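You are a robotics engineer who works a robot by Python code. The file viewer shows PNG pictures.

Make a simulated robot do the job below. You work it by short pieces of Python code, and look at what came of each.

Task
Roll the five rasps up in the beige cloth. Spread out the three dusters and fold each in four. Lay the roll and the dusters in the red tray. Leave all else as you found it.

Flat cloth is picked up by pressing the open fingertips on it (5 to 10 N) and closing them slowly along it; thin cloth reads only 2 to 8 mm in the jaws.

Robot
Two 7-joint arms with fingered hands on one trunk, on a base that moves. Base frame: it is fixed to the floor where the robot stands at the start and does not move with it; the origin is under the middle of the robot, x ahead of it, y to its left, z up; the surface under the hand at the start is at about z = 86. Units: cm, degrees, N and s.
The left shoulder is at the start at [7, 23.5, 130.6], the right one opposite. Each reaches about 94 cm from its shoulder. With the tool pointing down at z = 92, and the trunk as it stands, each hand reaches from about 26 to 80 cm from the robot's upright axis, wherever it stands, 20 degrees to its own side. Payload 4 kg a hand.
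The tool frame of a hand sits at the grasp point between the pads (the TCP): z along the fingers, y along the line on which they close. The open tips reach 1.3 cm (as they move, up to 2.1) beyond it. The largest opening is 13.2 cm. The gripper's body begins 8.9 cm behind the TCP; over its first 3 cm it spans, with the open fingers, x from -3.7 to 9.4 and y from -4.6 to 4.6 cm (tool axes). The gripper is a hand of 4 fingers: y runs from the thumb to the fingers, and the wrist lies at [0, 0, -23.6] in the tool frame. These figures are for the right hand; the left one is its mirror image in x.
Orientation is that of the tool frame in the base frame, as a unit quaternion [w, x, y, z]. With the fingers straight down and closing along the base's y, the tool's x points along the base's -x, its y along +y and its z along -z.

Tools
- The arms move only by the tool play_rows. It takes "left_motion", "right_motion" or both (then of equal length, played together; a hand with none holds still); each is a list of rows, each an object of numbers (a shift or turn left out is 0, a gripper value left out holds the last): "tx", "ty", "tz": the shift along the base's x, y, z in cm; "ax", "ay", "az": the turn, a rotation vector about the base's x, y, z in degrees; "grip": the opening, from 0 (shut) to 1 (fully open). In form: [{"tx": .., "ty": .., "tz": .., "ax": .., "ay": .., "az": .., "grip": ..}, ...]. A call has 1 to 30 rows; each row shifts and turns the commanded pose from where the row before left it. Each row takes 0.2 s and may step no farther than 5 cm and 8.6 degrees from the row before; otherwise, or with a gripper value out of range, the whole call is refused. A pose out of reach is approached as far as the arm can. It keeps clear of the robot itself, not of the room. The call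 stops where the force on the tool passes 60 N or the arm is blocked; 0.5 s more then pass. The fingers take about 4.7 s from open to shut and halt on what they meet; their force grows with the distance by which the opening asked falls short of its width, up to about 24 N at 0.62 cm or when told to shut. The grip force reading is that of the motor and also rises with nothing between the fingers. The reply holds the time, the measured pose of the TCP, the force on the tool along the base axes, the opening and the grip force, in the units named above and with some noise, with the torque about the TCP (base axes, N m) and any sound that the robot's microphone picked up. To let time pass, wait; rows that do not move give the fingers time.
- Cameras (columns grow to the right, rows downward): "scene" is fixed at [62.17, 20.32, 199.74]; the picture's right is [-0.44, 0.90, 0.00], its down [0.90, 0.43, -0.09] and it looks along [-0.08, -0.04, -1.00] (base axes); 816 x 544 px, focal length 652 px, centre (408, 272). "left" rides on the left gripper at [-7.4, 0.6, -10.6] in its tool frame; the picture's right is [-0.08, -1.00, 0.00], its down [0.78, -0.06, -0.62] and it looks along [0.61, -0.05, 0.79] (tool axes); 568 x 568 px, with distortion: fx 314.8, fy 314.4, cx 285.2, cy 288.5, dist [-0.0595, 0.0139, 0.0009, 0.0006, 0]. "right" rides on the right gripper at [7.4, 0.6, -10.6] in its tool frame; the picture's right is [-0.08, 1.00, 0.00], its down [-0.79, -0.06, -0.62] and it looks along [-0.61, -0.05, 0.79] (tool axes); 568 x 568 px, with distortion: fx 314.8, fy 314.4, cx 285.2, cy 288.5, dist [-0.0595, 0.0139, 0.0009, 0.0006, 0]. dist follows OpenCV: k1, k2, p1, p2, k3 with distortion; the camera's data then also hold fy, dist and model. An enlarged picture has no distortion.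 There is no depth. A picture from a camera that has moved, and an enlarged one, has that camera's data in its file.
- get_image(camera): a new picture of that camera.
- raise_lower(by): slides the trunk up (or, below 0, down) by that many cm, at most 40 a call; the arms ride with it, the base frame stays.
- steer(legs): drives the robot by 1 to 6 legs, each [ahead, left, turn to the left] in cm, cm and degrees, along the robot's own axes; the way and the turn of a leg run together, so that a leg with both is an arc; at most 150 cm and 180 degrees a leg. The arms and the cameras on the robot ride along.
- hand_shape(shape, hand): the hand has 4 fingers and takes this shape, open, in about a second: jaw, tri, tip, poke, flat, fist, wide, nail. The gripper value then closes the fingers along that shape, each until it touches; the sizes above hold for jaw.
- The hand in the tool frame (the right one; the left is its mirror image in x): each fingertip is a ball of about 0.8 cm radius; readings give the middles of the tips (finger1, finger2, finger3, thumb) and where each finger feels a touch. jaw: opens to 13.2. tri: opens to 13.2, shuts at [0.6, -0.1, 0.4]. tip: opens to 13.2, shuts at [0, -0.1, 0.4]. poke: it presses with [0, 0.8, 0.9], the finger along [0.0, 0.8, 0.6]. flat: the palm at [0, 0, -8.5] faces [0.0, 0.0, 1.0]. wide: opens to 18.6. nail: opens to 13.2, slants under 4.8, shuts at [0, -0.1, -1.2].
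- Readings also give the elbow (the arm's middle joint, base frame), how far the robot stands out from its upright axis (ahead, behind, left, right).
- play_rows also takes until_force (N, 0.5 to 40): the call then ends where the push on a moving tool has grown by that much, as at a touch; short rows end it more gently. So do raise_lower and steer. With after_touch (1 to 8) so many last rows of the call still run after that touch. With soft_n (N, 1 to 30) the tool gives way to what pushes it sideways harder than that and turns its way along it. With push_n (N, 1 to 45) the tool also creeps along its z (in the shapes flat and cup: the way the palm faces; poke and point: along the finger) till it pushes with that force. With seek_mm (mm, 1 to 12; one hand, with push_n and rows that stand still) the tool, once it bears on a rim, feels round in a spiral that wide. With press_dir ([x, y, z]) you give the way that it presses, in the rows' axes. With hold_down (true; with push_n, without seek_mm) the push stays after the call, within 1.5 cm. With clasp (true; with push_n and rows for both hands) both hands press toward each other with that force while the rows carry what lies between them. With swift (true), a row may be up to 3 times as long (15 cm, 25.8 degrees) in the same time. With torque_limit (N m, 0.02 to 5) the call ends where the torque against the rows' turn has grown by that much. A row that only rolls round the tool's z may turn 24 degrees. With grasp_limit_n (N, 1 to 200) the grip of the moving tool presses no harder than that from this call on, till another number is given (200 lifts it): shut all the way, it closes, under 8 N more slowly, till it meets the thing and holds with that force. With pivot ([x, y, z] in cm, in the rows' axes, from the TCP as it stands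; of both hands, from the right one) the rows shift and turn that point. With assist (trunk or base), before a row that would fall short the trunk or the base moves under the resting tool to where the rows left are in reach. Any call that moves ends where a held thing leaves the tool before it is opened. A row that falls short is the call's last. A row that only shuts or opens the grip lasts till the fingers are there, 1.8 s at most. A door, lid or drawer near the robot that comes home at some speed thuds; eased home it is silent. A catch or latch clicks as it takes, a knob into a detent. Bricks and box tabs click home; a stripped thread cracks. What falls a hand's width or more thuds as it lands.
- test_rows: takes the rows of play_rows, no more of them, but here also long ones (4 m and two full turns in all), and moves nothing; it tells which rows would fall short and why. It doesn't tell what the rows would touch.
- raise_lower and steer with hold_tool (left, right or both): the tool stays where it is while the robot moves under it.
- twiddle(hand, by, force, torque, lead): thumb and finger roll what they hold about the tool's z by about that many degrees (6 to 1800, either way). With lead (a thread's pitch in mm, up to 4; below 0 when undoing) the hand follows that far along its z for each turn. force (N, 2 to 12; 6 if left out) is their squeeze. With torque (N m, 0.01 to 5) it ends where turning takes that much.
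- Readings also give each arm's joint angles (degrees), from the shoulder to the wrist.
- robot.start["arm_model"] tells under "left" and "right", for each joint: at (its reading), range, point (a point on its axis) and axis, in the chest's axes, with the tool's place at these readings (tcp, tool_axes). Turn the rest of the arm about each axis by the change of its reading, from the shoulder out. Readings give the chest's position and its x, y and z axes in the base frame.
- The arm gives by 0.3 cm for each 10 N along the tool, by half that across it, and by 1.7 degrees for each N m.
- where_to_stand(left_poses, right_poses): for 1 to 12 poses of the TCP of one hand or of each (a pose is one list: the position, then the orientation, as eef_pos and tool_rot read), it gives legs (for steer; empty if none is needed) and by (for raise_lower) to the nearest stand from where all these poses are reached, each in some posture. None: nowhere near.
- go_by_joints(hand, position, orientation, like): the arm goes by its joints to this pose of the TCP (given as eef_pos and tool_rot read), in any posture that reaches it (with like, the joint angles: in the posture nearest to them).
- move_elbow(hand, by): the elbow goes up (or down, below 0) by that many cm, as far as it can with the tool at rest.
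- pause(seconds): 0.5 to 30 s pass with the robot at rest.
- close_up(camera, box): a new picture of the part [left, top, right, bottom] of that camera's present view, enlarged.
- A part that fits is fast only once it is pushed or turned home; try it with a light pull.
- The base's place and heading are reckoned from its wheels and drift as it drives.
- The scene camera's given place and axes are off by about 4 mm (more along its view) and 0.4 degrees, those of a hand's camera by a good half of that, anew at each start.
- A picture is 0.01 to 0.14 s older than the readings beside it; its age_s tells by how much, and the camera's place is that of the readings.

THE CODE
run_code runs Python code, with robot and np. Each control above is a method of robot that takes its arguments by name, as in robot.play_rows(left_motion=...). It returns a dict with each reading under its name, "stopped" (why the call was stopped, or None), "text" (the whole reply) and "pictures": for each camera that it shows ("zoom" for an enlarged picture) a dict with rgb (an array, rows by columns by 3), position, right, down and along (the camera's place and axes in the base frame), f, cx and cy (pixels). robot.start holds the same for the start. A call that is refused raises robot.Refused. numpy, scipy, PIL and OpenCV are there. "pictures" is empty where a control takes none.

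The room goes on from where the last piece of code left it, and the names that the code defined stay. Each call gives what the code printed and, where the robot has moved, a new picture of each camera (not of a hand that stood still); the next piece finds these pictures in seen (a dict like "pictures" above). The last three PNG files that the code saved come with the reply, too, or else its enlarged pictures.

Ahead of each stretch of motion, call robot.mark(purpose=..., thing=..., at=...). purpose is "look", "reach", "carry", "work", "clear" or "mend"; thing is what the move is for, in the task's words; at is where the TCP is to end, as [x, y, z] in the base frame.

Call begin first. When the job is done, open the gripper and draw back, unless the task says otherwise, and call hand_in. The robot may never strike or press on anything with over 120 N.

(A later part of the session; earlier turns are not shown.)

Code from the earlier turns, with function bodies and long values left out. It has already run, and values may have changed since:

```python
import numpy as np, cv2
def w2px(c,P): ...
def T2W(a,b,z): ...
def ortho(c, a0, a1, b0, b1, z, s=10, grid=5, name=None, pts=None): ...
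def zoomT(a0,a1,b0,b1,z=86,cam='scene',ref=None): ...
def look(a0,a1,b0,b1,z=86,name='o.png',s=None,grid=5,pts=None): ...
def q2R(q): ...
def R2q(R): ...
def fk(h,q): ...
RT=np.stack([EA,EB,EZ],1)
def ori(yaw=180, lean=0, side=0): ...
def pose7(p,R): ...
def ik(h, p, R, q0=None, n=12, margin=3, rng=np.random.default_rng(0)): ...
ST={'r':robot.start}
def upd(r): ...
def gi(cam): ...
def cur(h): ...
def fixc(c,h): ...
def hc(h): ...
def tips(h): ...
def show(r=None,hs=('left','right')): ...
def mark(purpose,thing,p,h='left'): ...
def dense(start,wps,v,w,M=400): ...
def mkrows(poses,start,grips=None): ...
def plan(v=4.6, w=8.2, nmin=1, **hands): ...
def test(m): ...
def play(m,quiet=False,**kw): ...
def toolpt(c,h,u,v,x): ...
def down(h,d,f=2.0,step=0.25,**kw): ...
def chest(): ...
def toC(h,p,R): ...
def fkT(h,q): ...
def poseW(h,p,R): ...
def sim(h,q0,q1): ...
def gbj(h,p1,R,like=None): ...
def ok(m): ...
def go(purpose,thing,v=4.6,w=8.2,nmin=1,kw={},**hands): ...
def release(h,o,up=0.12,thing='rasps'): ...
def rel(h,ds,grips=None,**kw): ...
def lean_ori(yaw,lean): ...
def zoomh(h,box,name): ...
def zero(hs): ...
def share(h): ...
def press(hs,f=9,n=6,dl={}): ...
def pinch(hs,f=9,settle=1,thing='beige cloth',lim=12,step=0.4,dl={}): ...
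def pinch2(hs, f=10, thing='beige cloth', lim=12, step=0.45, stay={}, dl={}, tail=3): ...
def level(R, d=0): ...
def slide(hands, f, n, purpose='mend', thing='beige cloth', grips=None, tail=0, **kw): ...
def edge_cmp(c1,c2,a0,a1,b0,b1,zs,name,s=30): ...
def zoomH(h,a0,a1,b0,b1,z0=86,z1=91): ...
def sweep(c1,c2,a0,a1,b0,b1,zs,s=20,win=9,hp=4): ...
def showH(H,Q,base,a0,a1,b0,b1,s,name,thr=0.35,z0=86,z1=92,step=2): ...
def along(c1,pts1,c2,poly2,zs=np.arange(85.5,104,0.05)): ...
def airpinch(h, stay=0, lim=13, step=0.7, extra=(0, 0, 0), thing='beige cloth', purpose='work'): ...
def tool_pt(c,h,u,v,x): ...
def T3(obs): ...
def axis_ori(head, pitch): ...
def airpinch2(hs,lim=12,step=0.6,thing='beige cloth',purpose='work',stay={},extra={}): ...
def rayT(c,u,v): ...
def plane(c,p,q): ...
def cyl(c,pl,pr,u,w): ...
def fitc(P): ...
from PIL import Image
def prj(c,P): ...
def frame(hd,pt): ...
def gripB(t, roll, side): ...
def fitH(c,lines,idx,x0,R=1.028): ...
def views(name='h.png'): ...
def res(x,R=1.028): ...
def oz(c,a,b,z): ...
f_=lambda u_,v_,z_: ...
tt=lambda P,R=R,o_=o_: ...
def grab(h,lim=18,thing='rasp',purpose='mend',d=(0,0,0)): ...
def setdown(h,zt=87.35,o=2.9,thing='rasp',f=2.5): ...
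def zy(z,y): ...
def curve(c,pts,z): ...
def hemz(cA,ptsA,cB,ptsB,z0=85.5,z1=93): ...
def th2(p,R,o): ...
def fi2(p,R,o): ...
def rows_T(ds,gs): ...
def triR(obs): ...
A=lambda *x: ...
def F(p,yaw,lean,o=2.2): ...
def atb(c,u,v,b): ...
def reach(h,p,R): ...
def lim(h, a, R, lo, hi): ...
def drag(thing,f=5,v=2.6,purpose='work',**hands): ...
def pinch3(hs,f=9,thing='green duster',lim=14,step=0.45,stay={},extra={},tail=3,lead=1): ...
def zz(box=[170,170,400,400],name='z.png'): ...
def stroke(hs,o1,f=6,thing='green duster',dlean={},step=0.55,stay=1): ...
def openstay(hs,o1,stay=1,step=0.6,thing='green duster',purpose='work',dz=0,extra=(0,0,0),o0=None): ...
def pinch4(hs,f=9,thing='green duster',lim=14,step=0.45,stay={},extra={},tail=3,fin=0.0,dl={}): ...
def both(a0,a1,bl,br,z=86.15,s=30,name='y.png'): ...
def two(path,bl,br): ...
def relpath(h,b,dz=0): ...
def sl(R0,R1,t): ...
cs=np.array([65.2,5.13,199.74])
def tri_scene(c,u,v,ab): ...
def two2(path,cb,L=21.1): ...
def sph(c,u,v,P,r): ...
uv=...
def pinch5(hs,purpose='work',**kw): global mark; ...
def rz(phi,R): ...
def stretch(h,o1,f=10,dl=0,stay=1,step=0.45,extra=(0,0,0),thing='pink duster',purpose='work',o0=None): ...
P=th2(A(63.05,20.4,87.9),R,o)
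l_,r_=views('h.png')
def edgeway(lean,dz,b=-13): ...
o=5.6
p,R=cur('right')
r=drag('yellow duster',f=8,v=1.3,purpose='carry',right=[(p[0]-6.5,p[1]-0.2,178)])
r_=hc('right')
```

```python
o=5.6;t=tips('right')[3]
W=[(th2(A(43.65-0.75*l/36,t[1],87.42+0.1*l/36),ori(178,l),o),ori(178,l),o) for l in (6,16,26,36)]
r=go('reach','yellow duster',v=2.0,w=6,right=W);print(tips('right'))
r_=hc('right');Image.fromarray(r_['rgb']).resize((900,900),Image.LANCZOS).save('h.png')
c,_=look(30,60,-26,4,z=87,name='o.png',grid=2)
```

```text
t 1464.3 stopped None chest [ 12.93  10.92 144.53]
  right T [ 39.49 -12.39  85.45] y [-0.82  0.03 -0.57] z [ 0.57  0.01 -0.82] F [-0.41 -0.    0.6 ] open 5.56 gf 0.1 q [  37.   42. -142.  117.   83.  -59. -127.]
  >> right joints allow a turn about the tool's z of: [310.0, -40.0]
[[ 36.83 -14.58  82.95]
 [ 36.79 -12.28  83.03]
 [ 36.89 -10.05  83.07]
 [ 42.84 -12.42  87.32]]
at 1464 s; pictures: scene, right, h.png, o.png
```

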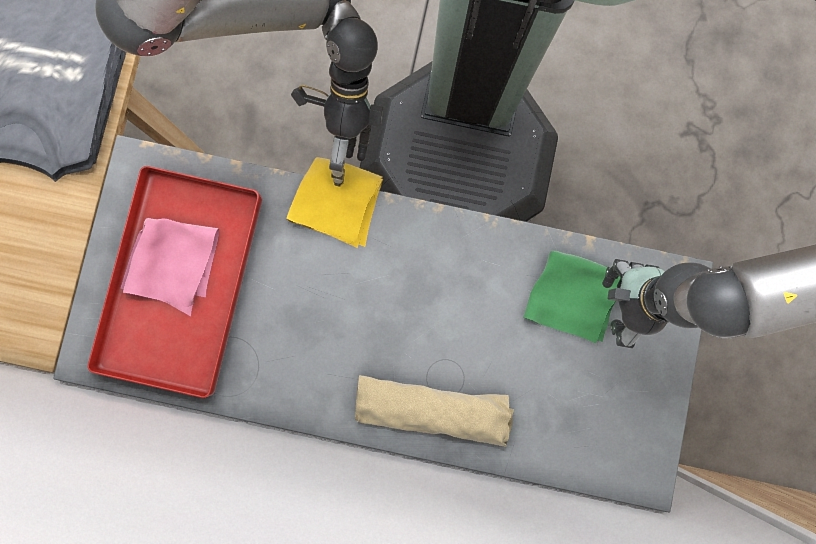

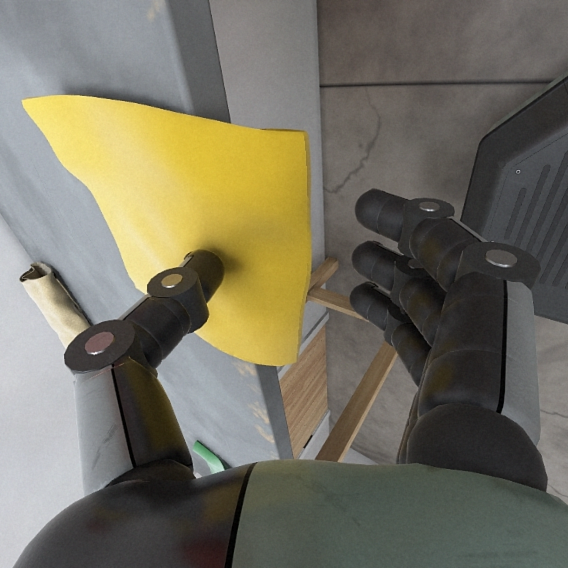

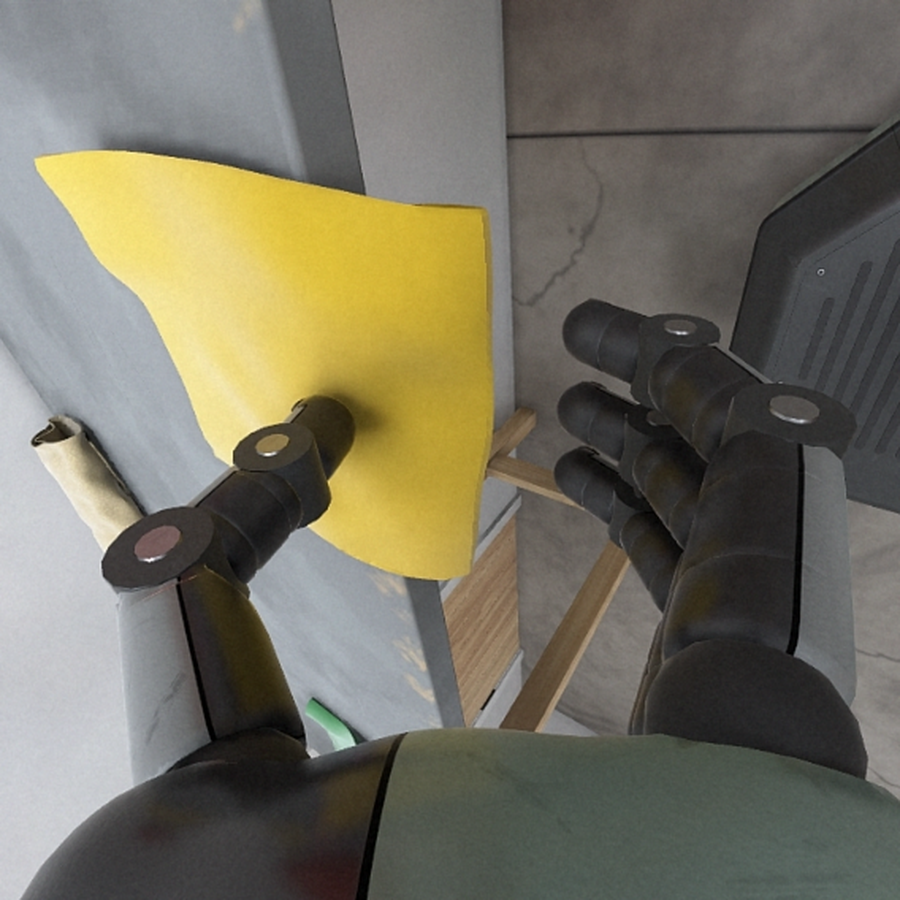

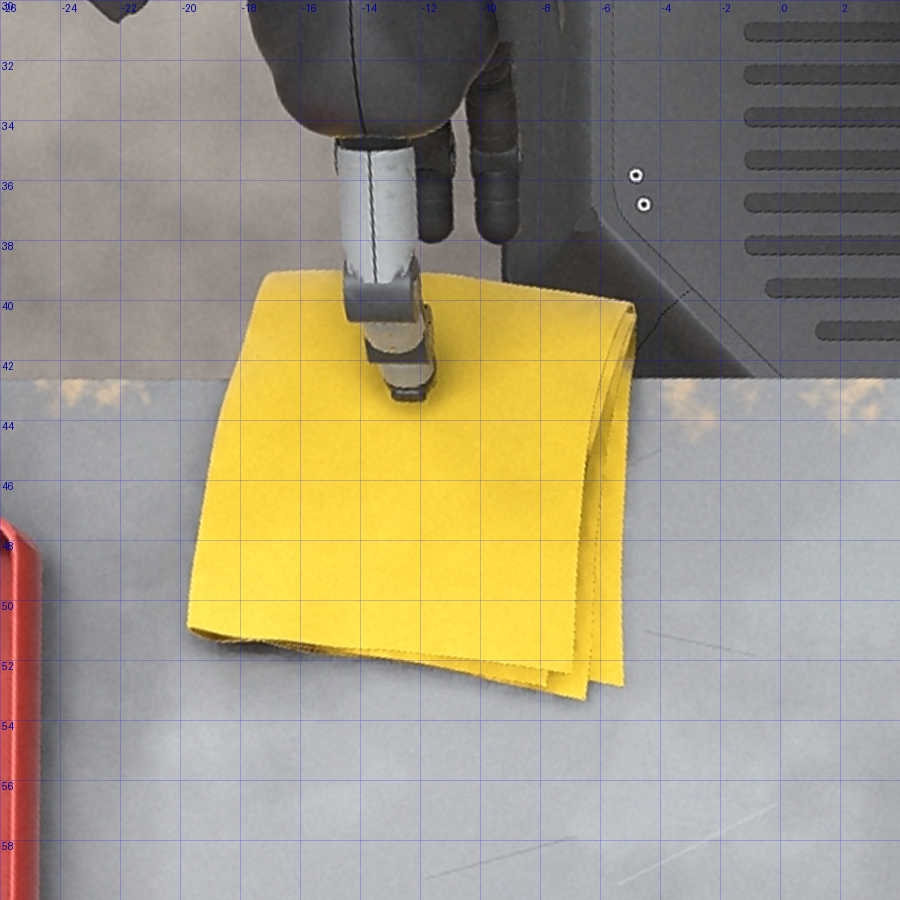

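```python
def s87(a,b): # scene ortho at z=87 -> at z=86
    k=(cs[2]-86)/(cs[2]-87);return (cs[0]+(a-cs[0])*k,cs[1]+(b-cs[1])*k)
print(tri_scene(r_,311,258,s87(39.1,-12.3)),tri_scene(r_,307,132,s87(39.0,-17.0)),tri_scene(r_,297,364,s87(40.2,-4.9)))
t=tips('right')[3]
P1=th2(A(42.75,t[1],87.5),ori(178,36),0.6)
W=[(P1,ori(178,36),1),(P1+A(1.0,0,3),ori(178,35),1),(A(46,-14,95),ori(178,30),1),(A(52,-18,102),ori(178,24),1),(A(68,-32,103),ori(180,22),1),(A(78,-38,100),ori(180,22),1),(A(66,-38,89.5),ori(180,20),1)]
m=plan(v=3.6,w=7,right=W);print(ok(m),len(m['right_motion']))
```

```text
(array([ 38.75, -12.86,  84.59]), array([ 38.55, -12.67,  84.61])) (array([ 38.55, -17.67,  84.62]), array([ 38.44, -17.47,  84.61])) (array([40.09, -5.32, 84.75]), array([39.71, -5.09, 84.81]))
True 23
at 1464 s; pictures: scene
```

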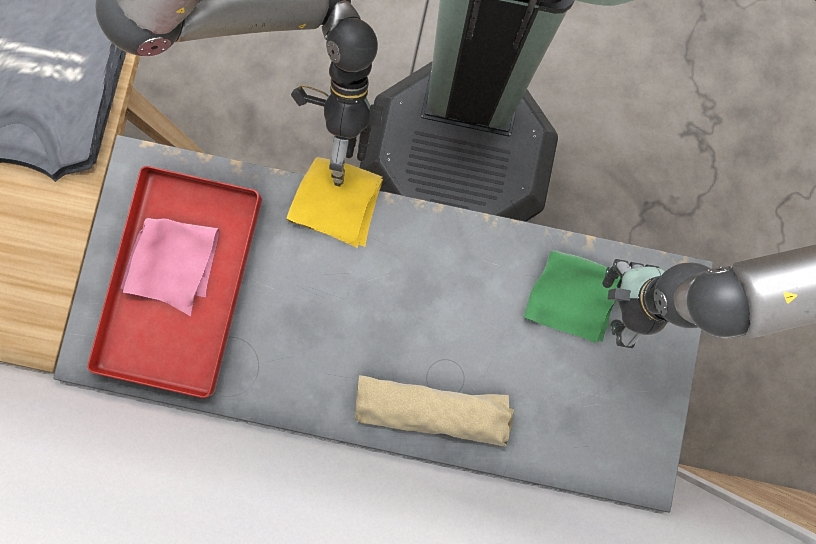

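```python
def fpath(h,R,pts,b,dmax=0.6,omax=0.45):
    # pts: (a,z,opening) of the middle fingertip; grip is interpolated row by row
    p0,R0=cur(h);t=tips(h)[1];o0=ST['r'][h+'_opening'];K=[(t[0],t[2],o0)]+list(pts);poses=[];g=[]
    for k0,k1 in zip(K[:-1],K[1:]):
        n=int(np.ceil(max(np.hypot(k1[0]-k0[0],k1[1]-k0[1])/dmax,abs(k1[2]-k0[2])/omax)))
        for i in range(1,n+1):
            a,z,o=np.array(k0)+(np.array(k1)-np.array(k0))*i/n
            poses.append((fi2(A(a,b,z),R,o),R));g.append(float(o))
    return {h+'_motion':mkrows(poses,cur(h),g)}
R=ori(178,36);b=tips('right')[1][1]
m=fpath('right',R,[(36.6,83.3,6.6),(37.3,82.2,8.8),(39.6,82.5,8.6),(40.3,84.2,5.6)],b,dmax=0.8,omax=0.5)
print(len(m['right_motion']),ok(m))
if ok(m):
    mark('reach','yellow duster',fi2(A(40.3,b,84.2),R,5.6),'right');r=play(m);print(tips('right'))
    r_=hc('right');Image.fromarray(r_['rgb']).resize((900,900),Image.LANCZOS).save('h.png')
    c,_=look(30,60,-26,4,z=87,name='o.png',grid=2)
```

```text
17 True
t 1468.1 stopped None chest [ 12.93  10.93 144.52]
  right T [ 42.9  -12.48  86.72] y [-0.81  0.04 -0.59] z [ 0.59 -0.   -0.81] F [0.02 0.1  0.6 ] open 5.87 gf 2.2 q [  26.   51. -118.  119.   69.  -56. -132.]
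  >> right joints allow a turn about the tool's z of: [320.0, -50.0]
[[ 40.27 -14.65  84.17]
 [ 40.25 -12.35  84.24]
 [ 40.37 -10.11  84.27]
 [ 46.37 -12.68  88.74]]
at 1468 s; pictures: scene, right, h.png, o.png
```

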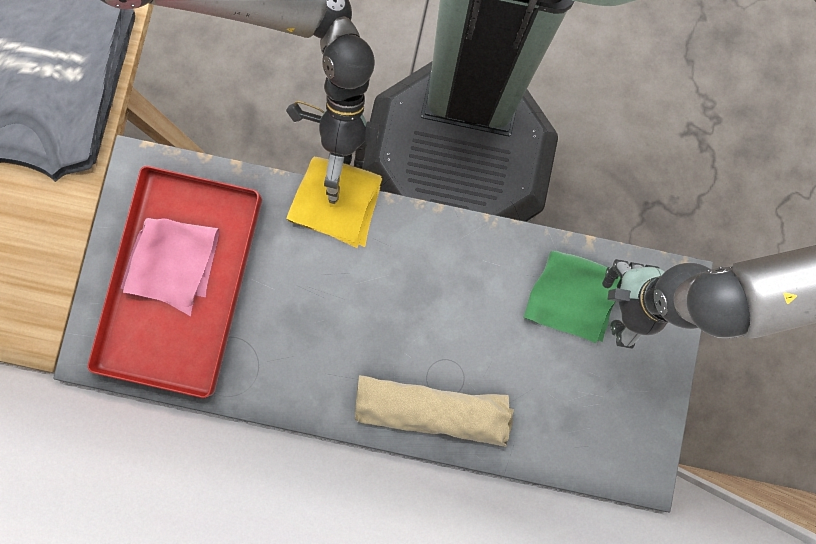

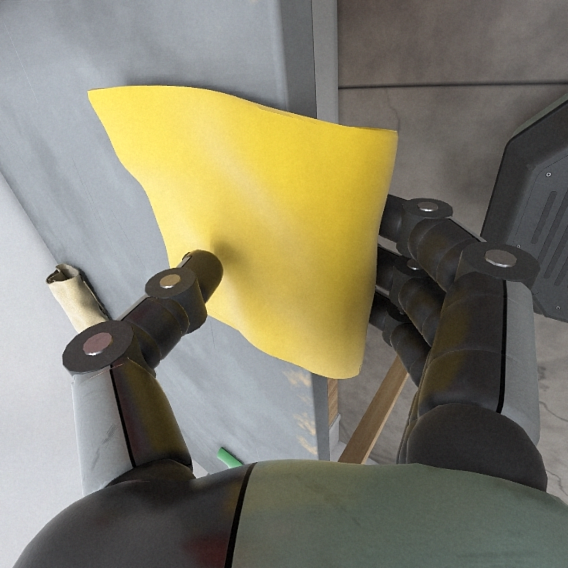

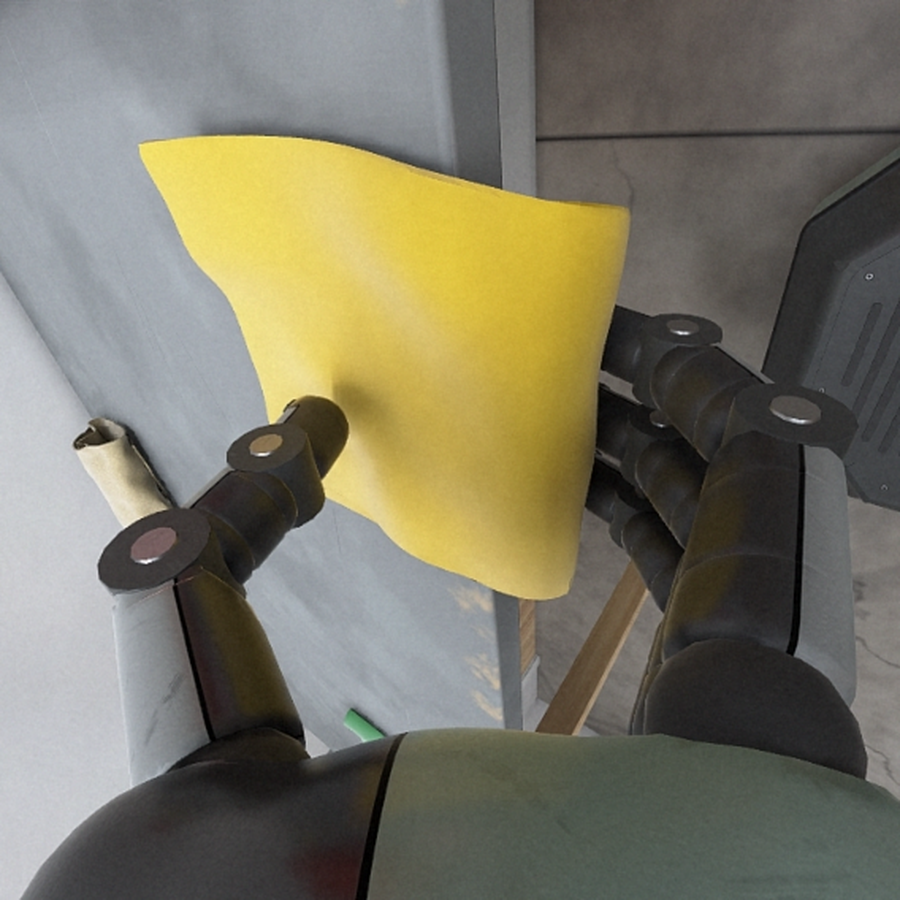

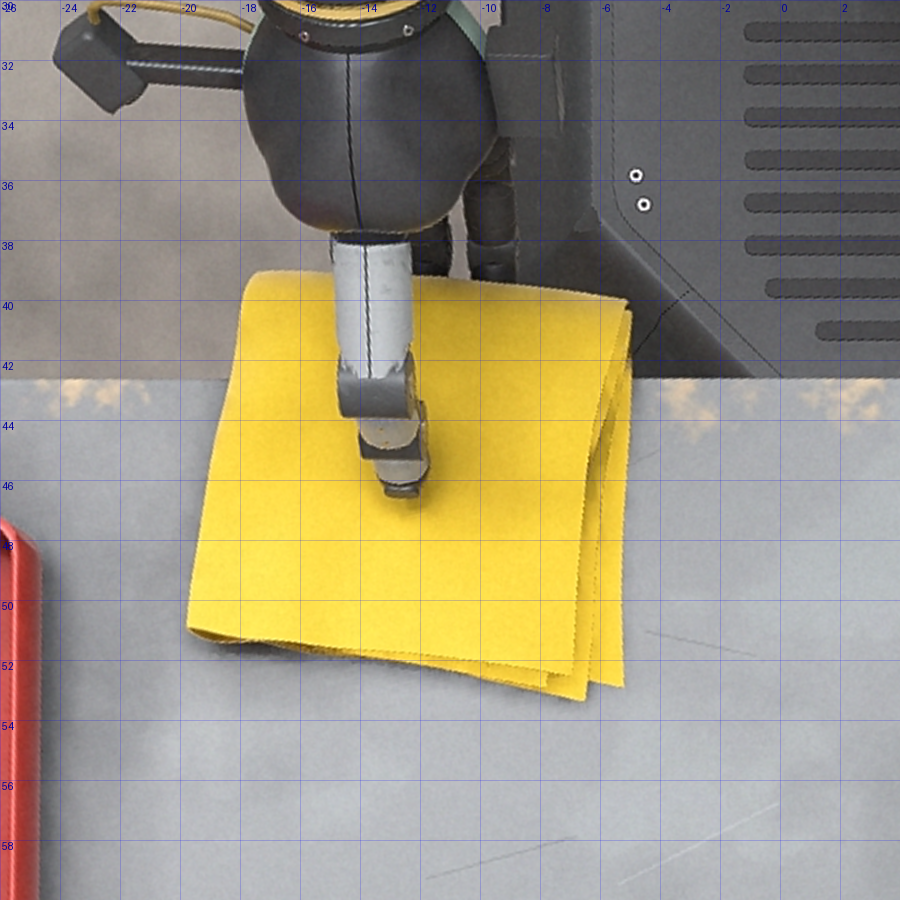

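```python
m=fpath('right',R,[(40.6,85.7,2.6),(40.9,86.5,1.3)],b,dmax=0.6,omax=0.45)
d=RT@A(0.3,0,0.3)
m['right_motion']+=[dict(tx=float(d[0]),ty=float(d[1]),tz=float(d[2]),grip=0.12/13.2),{'grip':0.12/13.2},{'grip':0.12/13.2}]
mark('reach','yellow duster',fi2(A(41,b,86.6),R,0.6),'right');r=play(m,grasp_limit_n=11);print(tips('right'),r['right_fingertips'])
r_=hc('right');Image.fromarray(r_['rgb']).resize((900,900),Image.LANCZOS).save('h.png')
c,_=look(30,60,-26,4,z=87,name='o.png',grid=2)
```

```text
t 1471.6 stopped None chest [ 12.94  10.93 144.64]
  right T [ 42.09 -12.26  88.07] y [-0.81  0.04 -0.59] z [ 0.59 -0.   -0.81] F [-0.46 -0.2   0.9 ] open 0.0 gf 2.0 q [  22.   52. -115.  122.   73.  -55. -138.]
  >> left_mean force: [-0.21, 0.29, -0.13] | right_mean force: [-0.28, -0.23, 0.38] | right joints allow a turn about the tool's z of: [320.0, -40.0]
[[ 42.2  -14.55  87.36]
 [ 41.66 -12.24  86.9 ]
 [ 42.26  -9.94  87.38]
 [ 43.23 -12.32  88.22]] [[2.3, 0.25, 0.64], [0.01, 1.04, 0.69], [-2.31, 0.35, 0.65], [0.02, -1.01, 0.55]]
at 1472 s; pictures: scene, right, h.png, o.png
```

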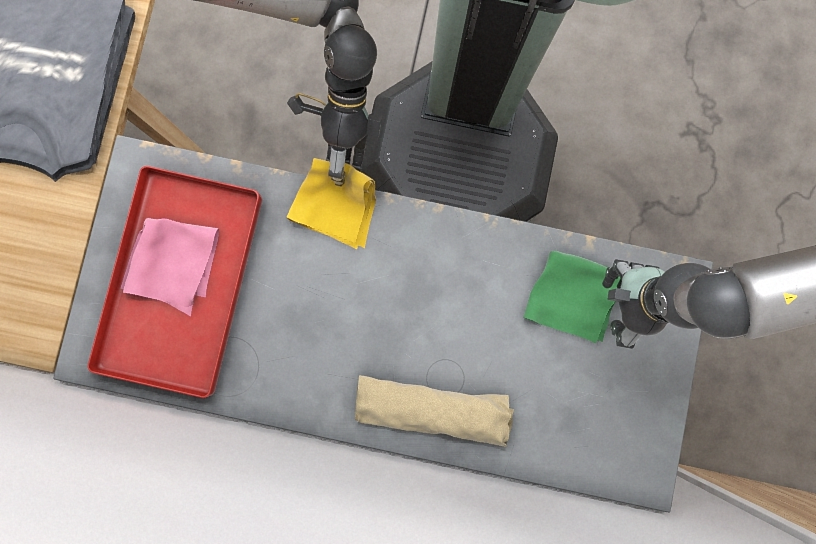

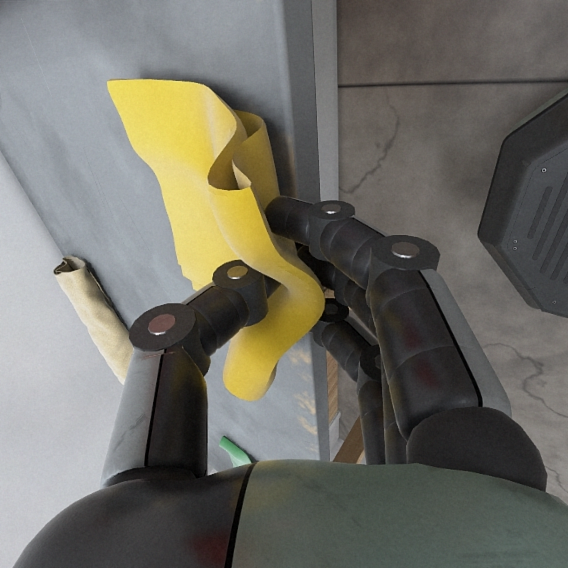

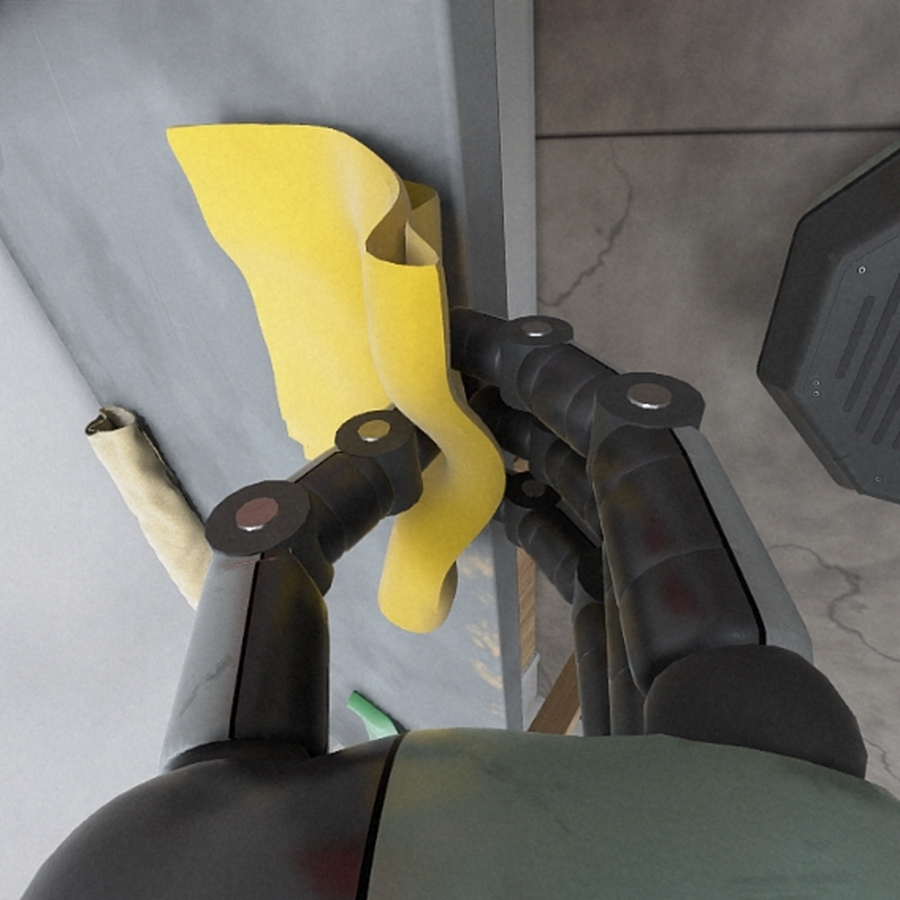

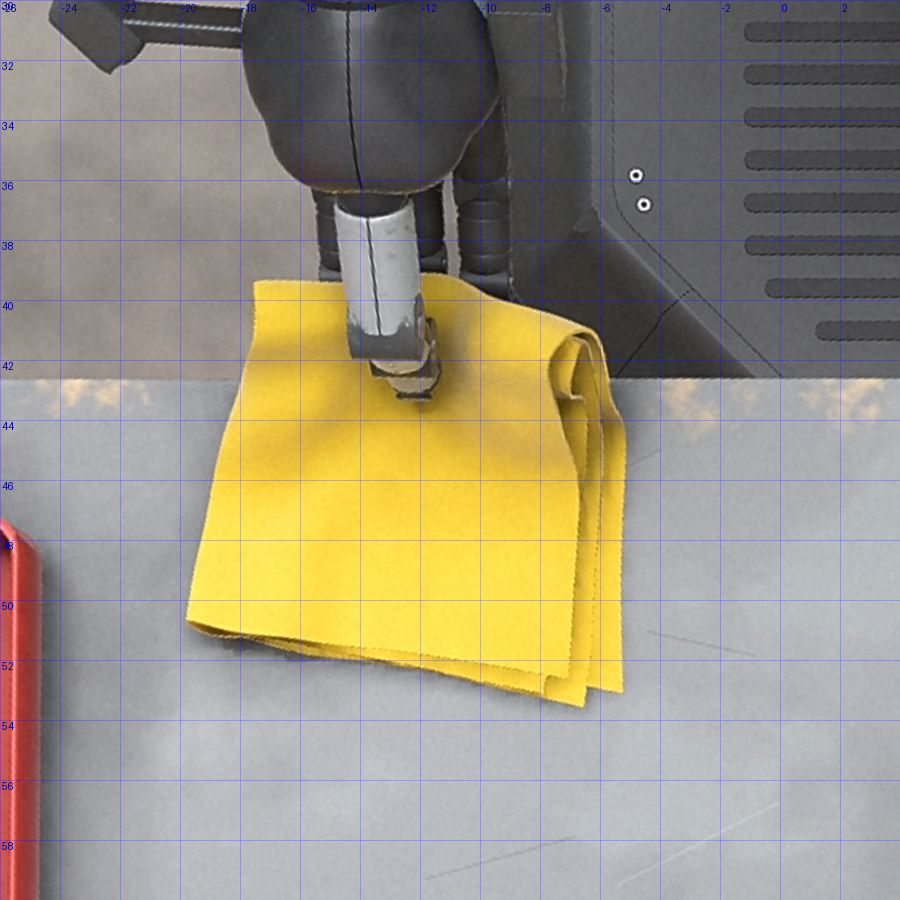

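```python
p,R=cur('right')
mark('carry','yellow duster',A(49,-16,100.5),'right')
r=upd(robot.play_rows(right_motion=[{'grip':0}]*2,grasp_limit_n=6));print(r['right_fingertips'],r['right_grasp_force'])
W=[(p+A(0.8,0,2.8),ori(178,35),None),(A(46,-13.5,96),ori(178,30),None),(A(50,-15.5,101),ori(178,25),None)]
r=go('carry','yellow duster',v=2.2,w=5,right=W)
r_=hc('right');Image.fromarray(r_['rgb']).resize((900,900),Image.LANCZOS).save('h.png')
c,_=look(38,66,-30,0,z=93,name='o.png',grid=2)
l_=hc('left');uv=w2px(l_,T2W(51,-14,95)[None])[0];print(uv)
```

```text
[[2.32, 0.06, 0.57], [0.01, 1.04, 0.69], [-2.36, 0.03, 0.46], [0.01, -0.9, 0.51]] 6.4
t 1476.8 stopped None chest [ 13.01  10.9  144.56]
  right T [ 50.   -15.42 100.92] y [-0.91  0.03 -0.42] z [ 0.42 -0.   -0.91] F [-0.32 -0.03  0.6 ] open 0.0 gf 4.9 q [ 43.  65. -74. 140. -73. -56. -26.]
  >> right joints allow a turn about the tool's z of: [200.0, -140.0]
[223.18 513.02]
at 1477 s; pictures: scene, right, h.png, o.png
```

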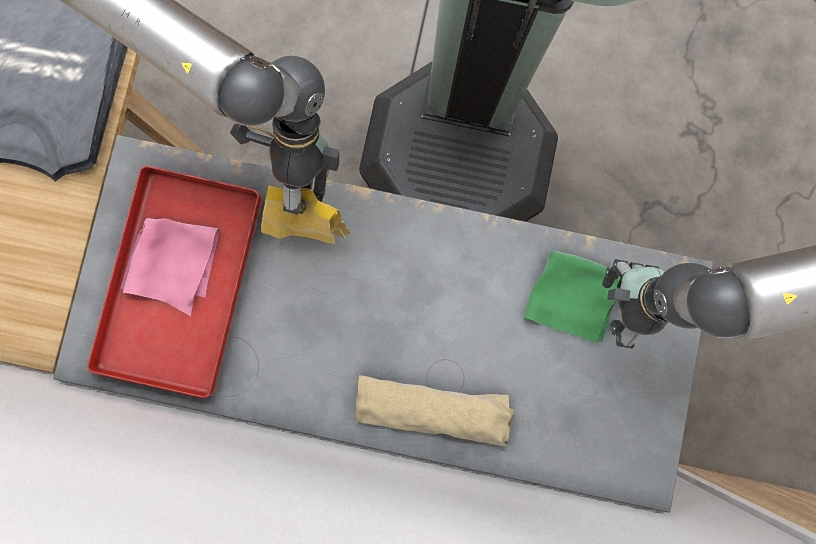

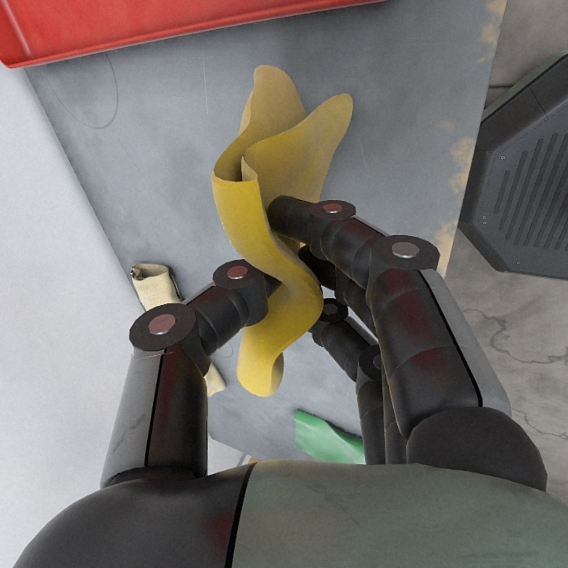

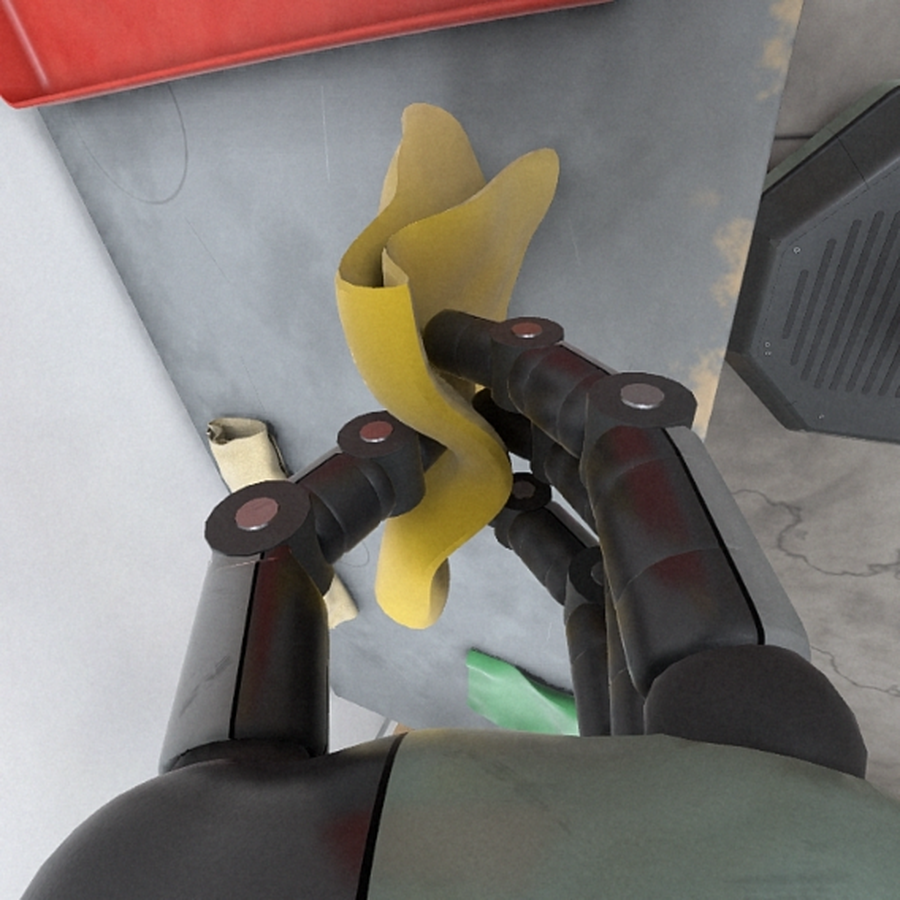

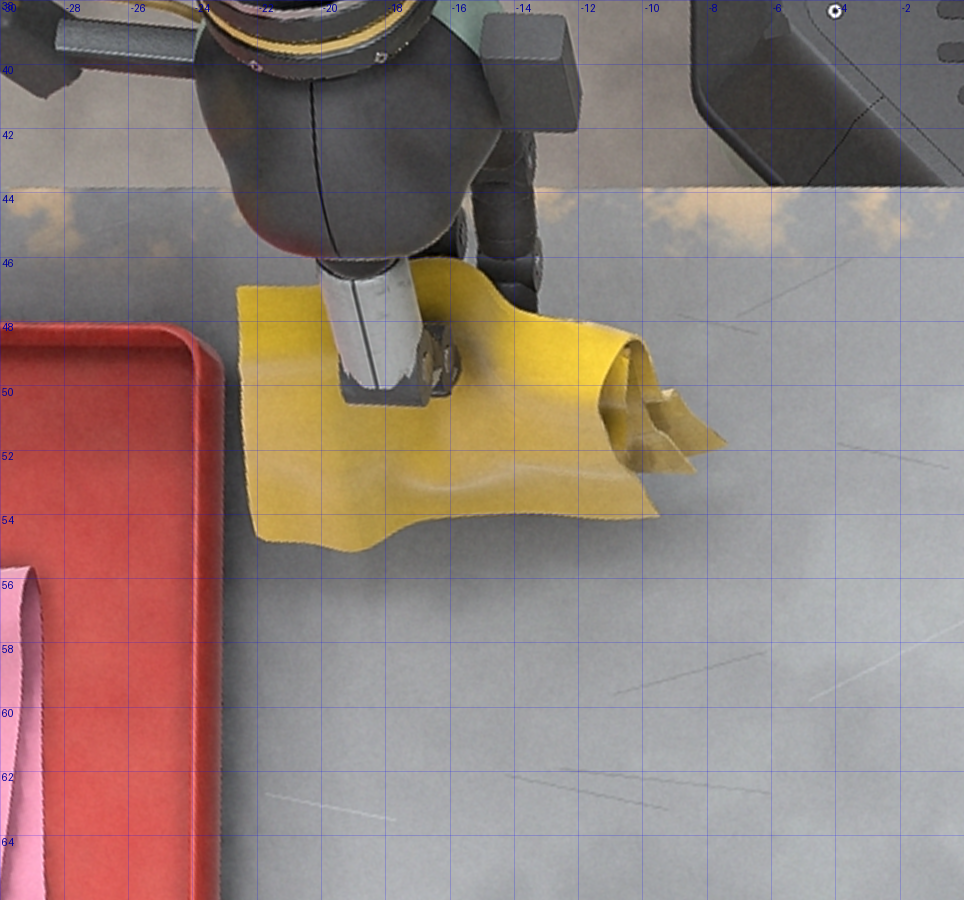

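```python
b0=-38.5;Y=183
W=[(A(60,-25,102),ori(180,27),None),(A(72,-36,100.5),ori(Y,33),None),(A(76.3,b0,97.0),ori(Y,35),None)]
r=go('carry','yellow duster',v=3.4,w=6,right=W)
r_=hc('right');Image.fromarray(r_['rgb']).resize((900,900),Image.LANCZOS).save('h.png')
c,_=look(60,88,-52,-22,z=88,name='o.png',grid=2)
```

```text
t 1480.2 stopped None chest [ 13.09  10.84 144.55]
  right T [ 76.26 -38.55  96.98] y [-0.82 -0.05 -0.57] z [ 0.57 -0.   -0.82] F [0.34 0.12 0.5 ] open 0.0 gf 6.5 q [ 44.  67. -66.  84. -33. -18. -92.]
  >> right joints allow a turn about the tool's z of: [360.0, -90.0]
at 1480 s; pictures: scene, right, h.png, o.png
```

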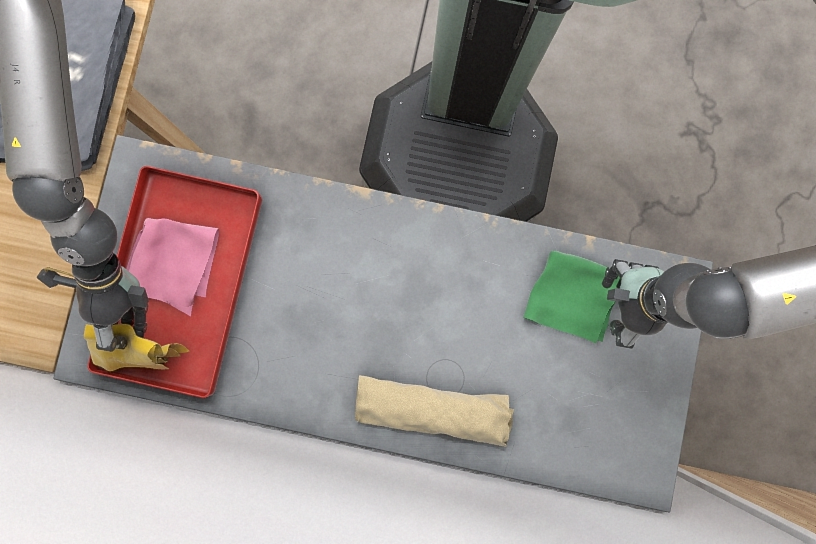

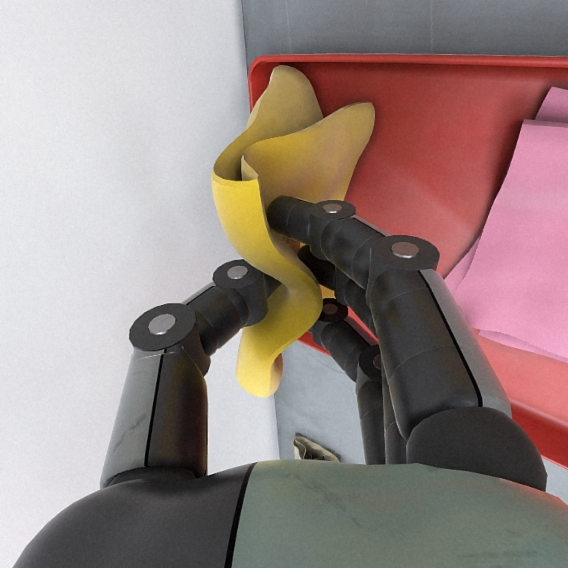

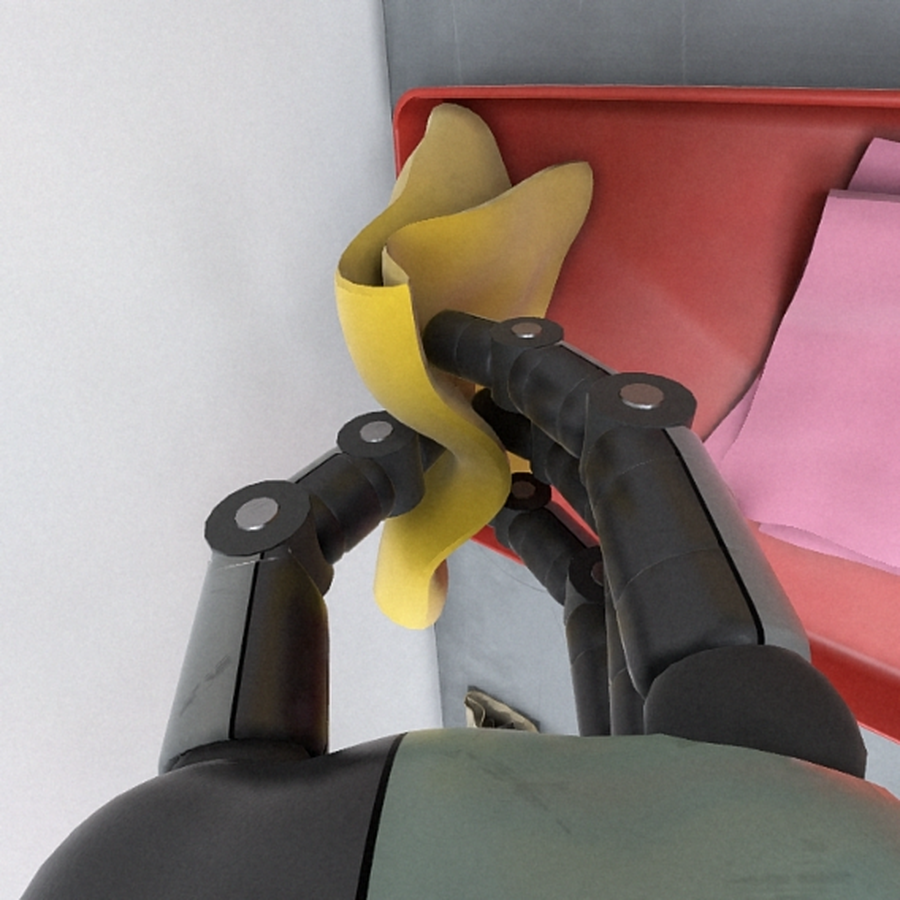

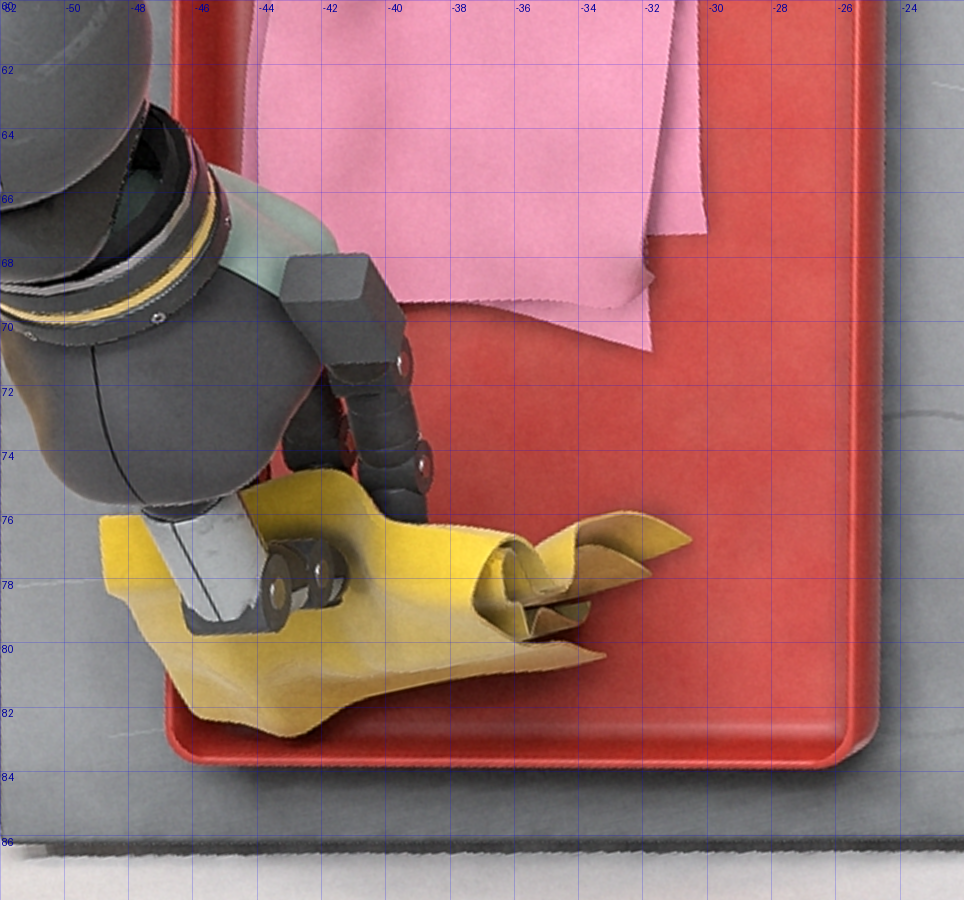

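```python
b0=-38.1
W=[(A(74.3,b0,95.7),ori(Y,36),None),(A(72.3,b0,93.8),ori(Y,36),None),(A(70.6,b0,91.6),ori(Y,34),None)]
r=go('carry','yellow duster',v=1.4,w=6,right=W)
r_=hc('right');Image.fromarray(r_['rgb']).resize((900,900),Image.LANCZOS).save('h.png')
c,_=look(58,86,-52,-22,z=87,name='o.png',grid=2)
```

```text
t 1482.5 stopped None chest [ 13.06  10.84 144.52]
  right T [ 70.6  -38.07  91.58] y [-0.82 -0.05 -0.56] z [ 0.56  0.   -0.83] F [ 0.17 -0.14  0.1 ] open 0.0 gf 5.7 q [ 38.  70. -72.  88. -21. -18. -92.]
  >> right joints allow a turn about the tool's z of: [360.0, -80.0]
at 1483 s; pictures: scene, right, h.png, o.png
```

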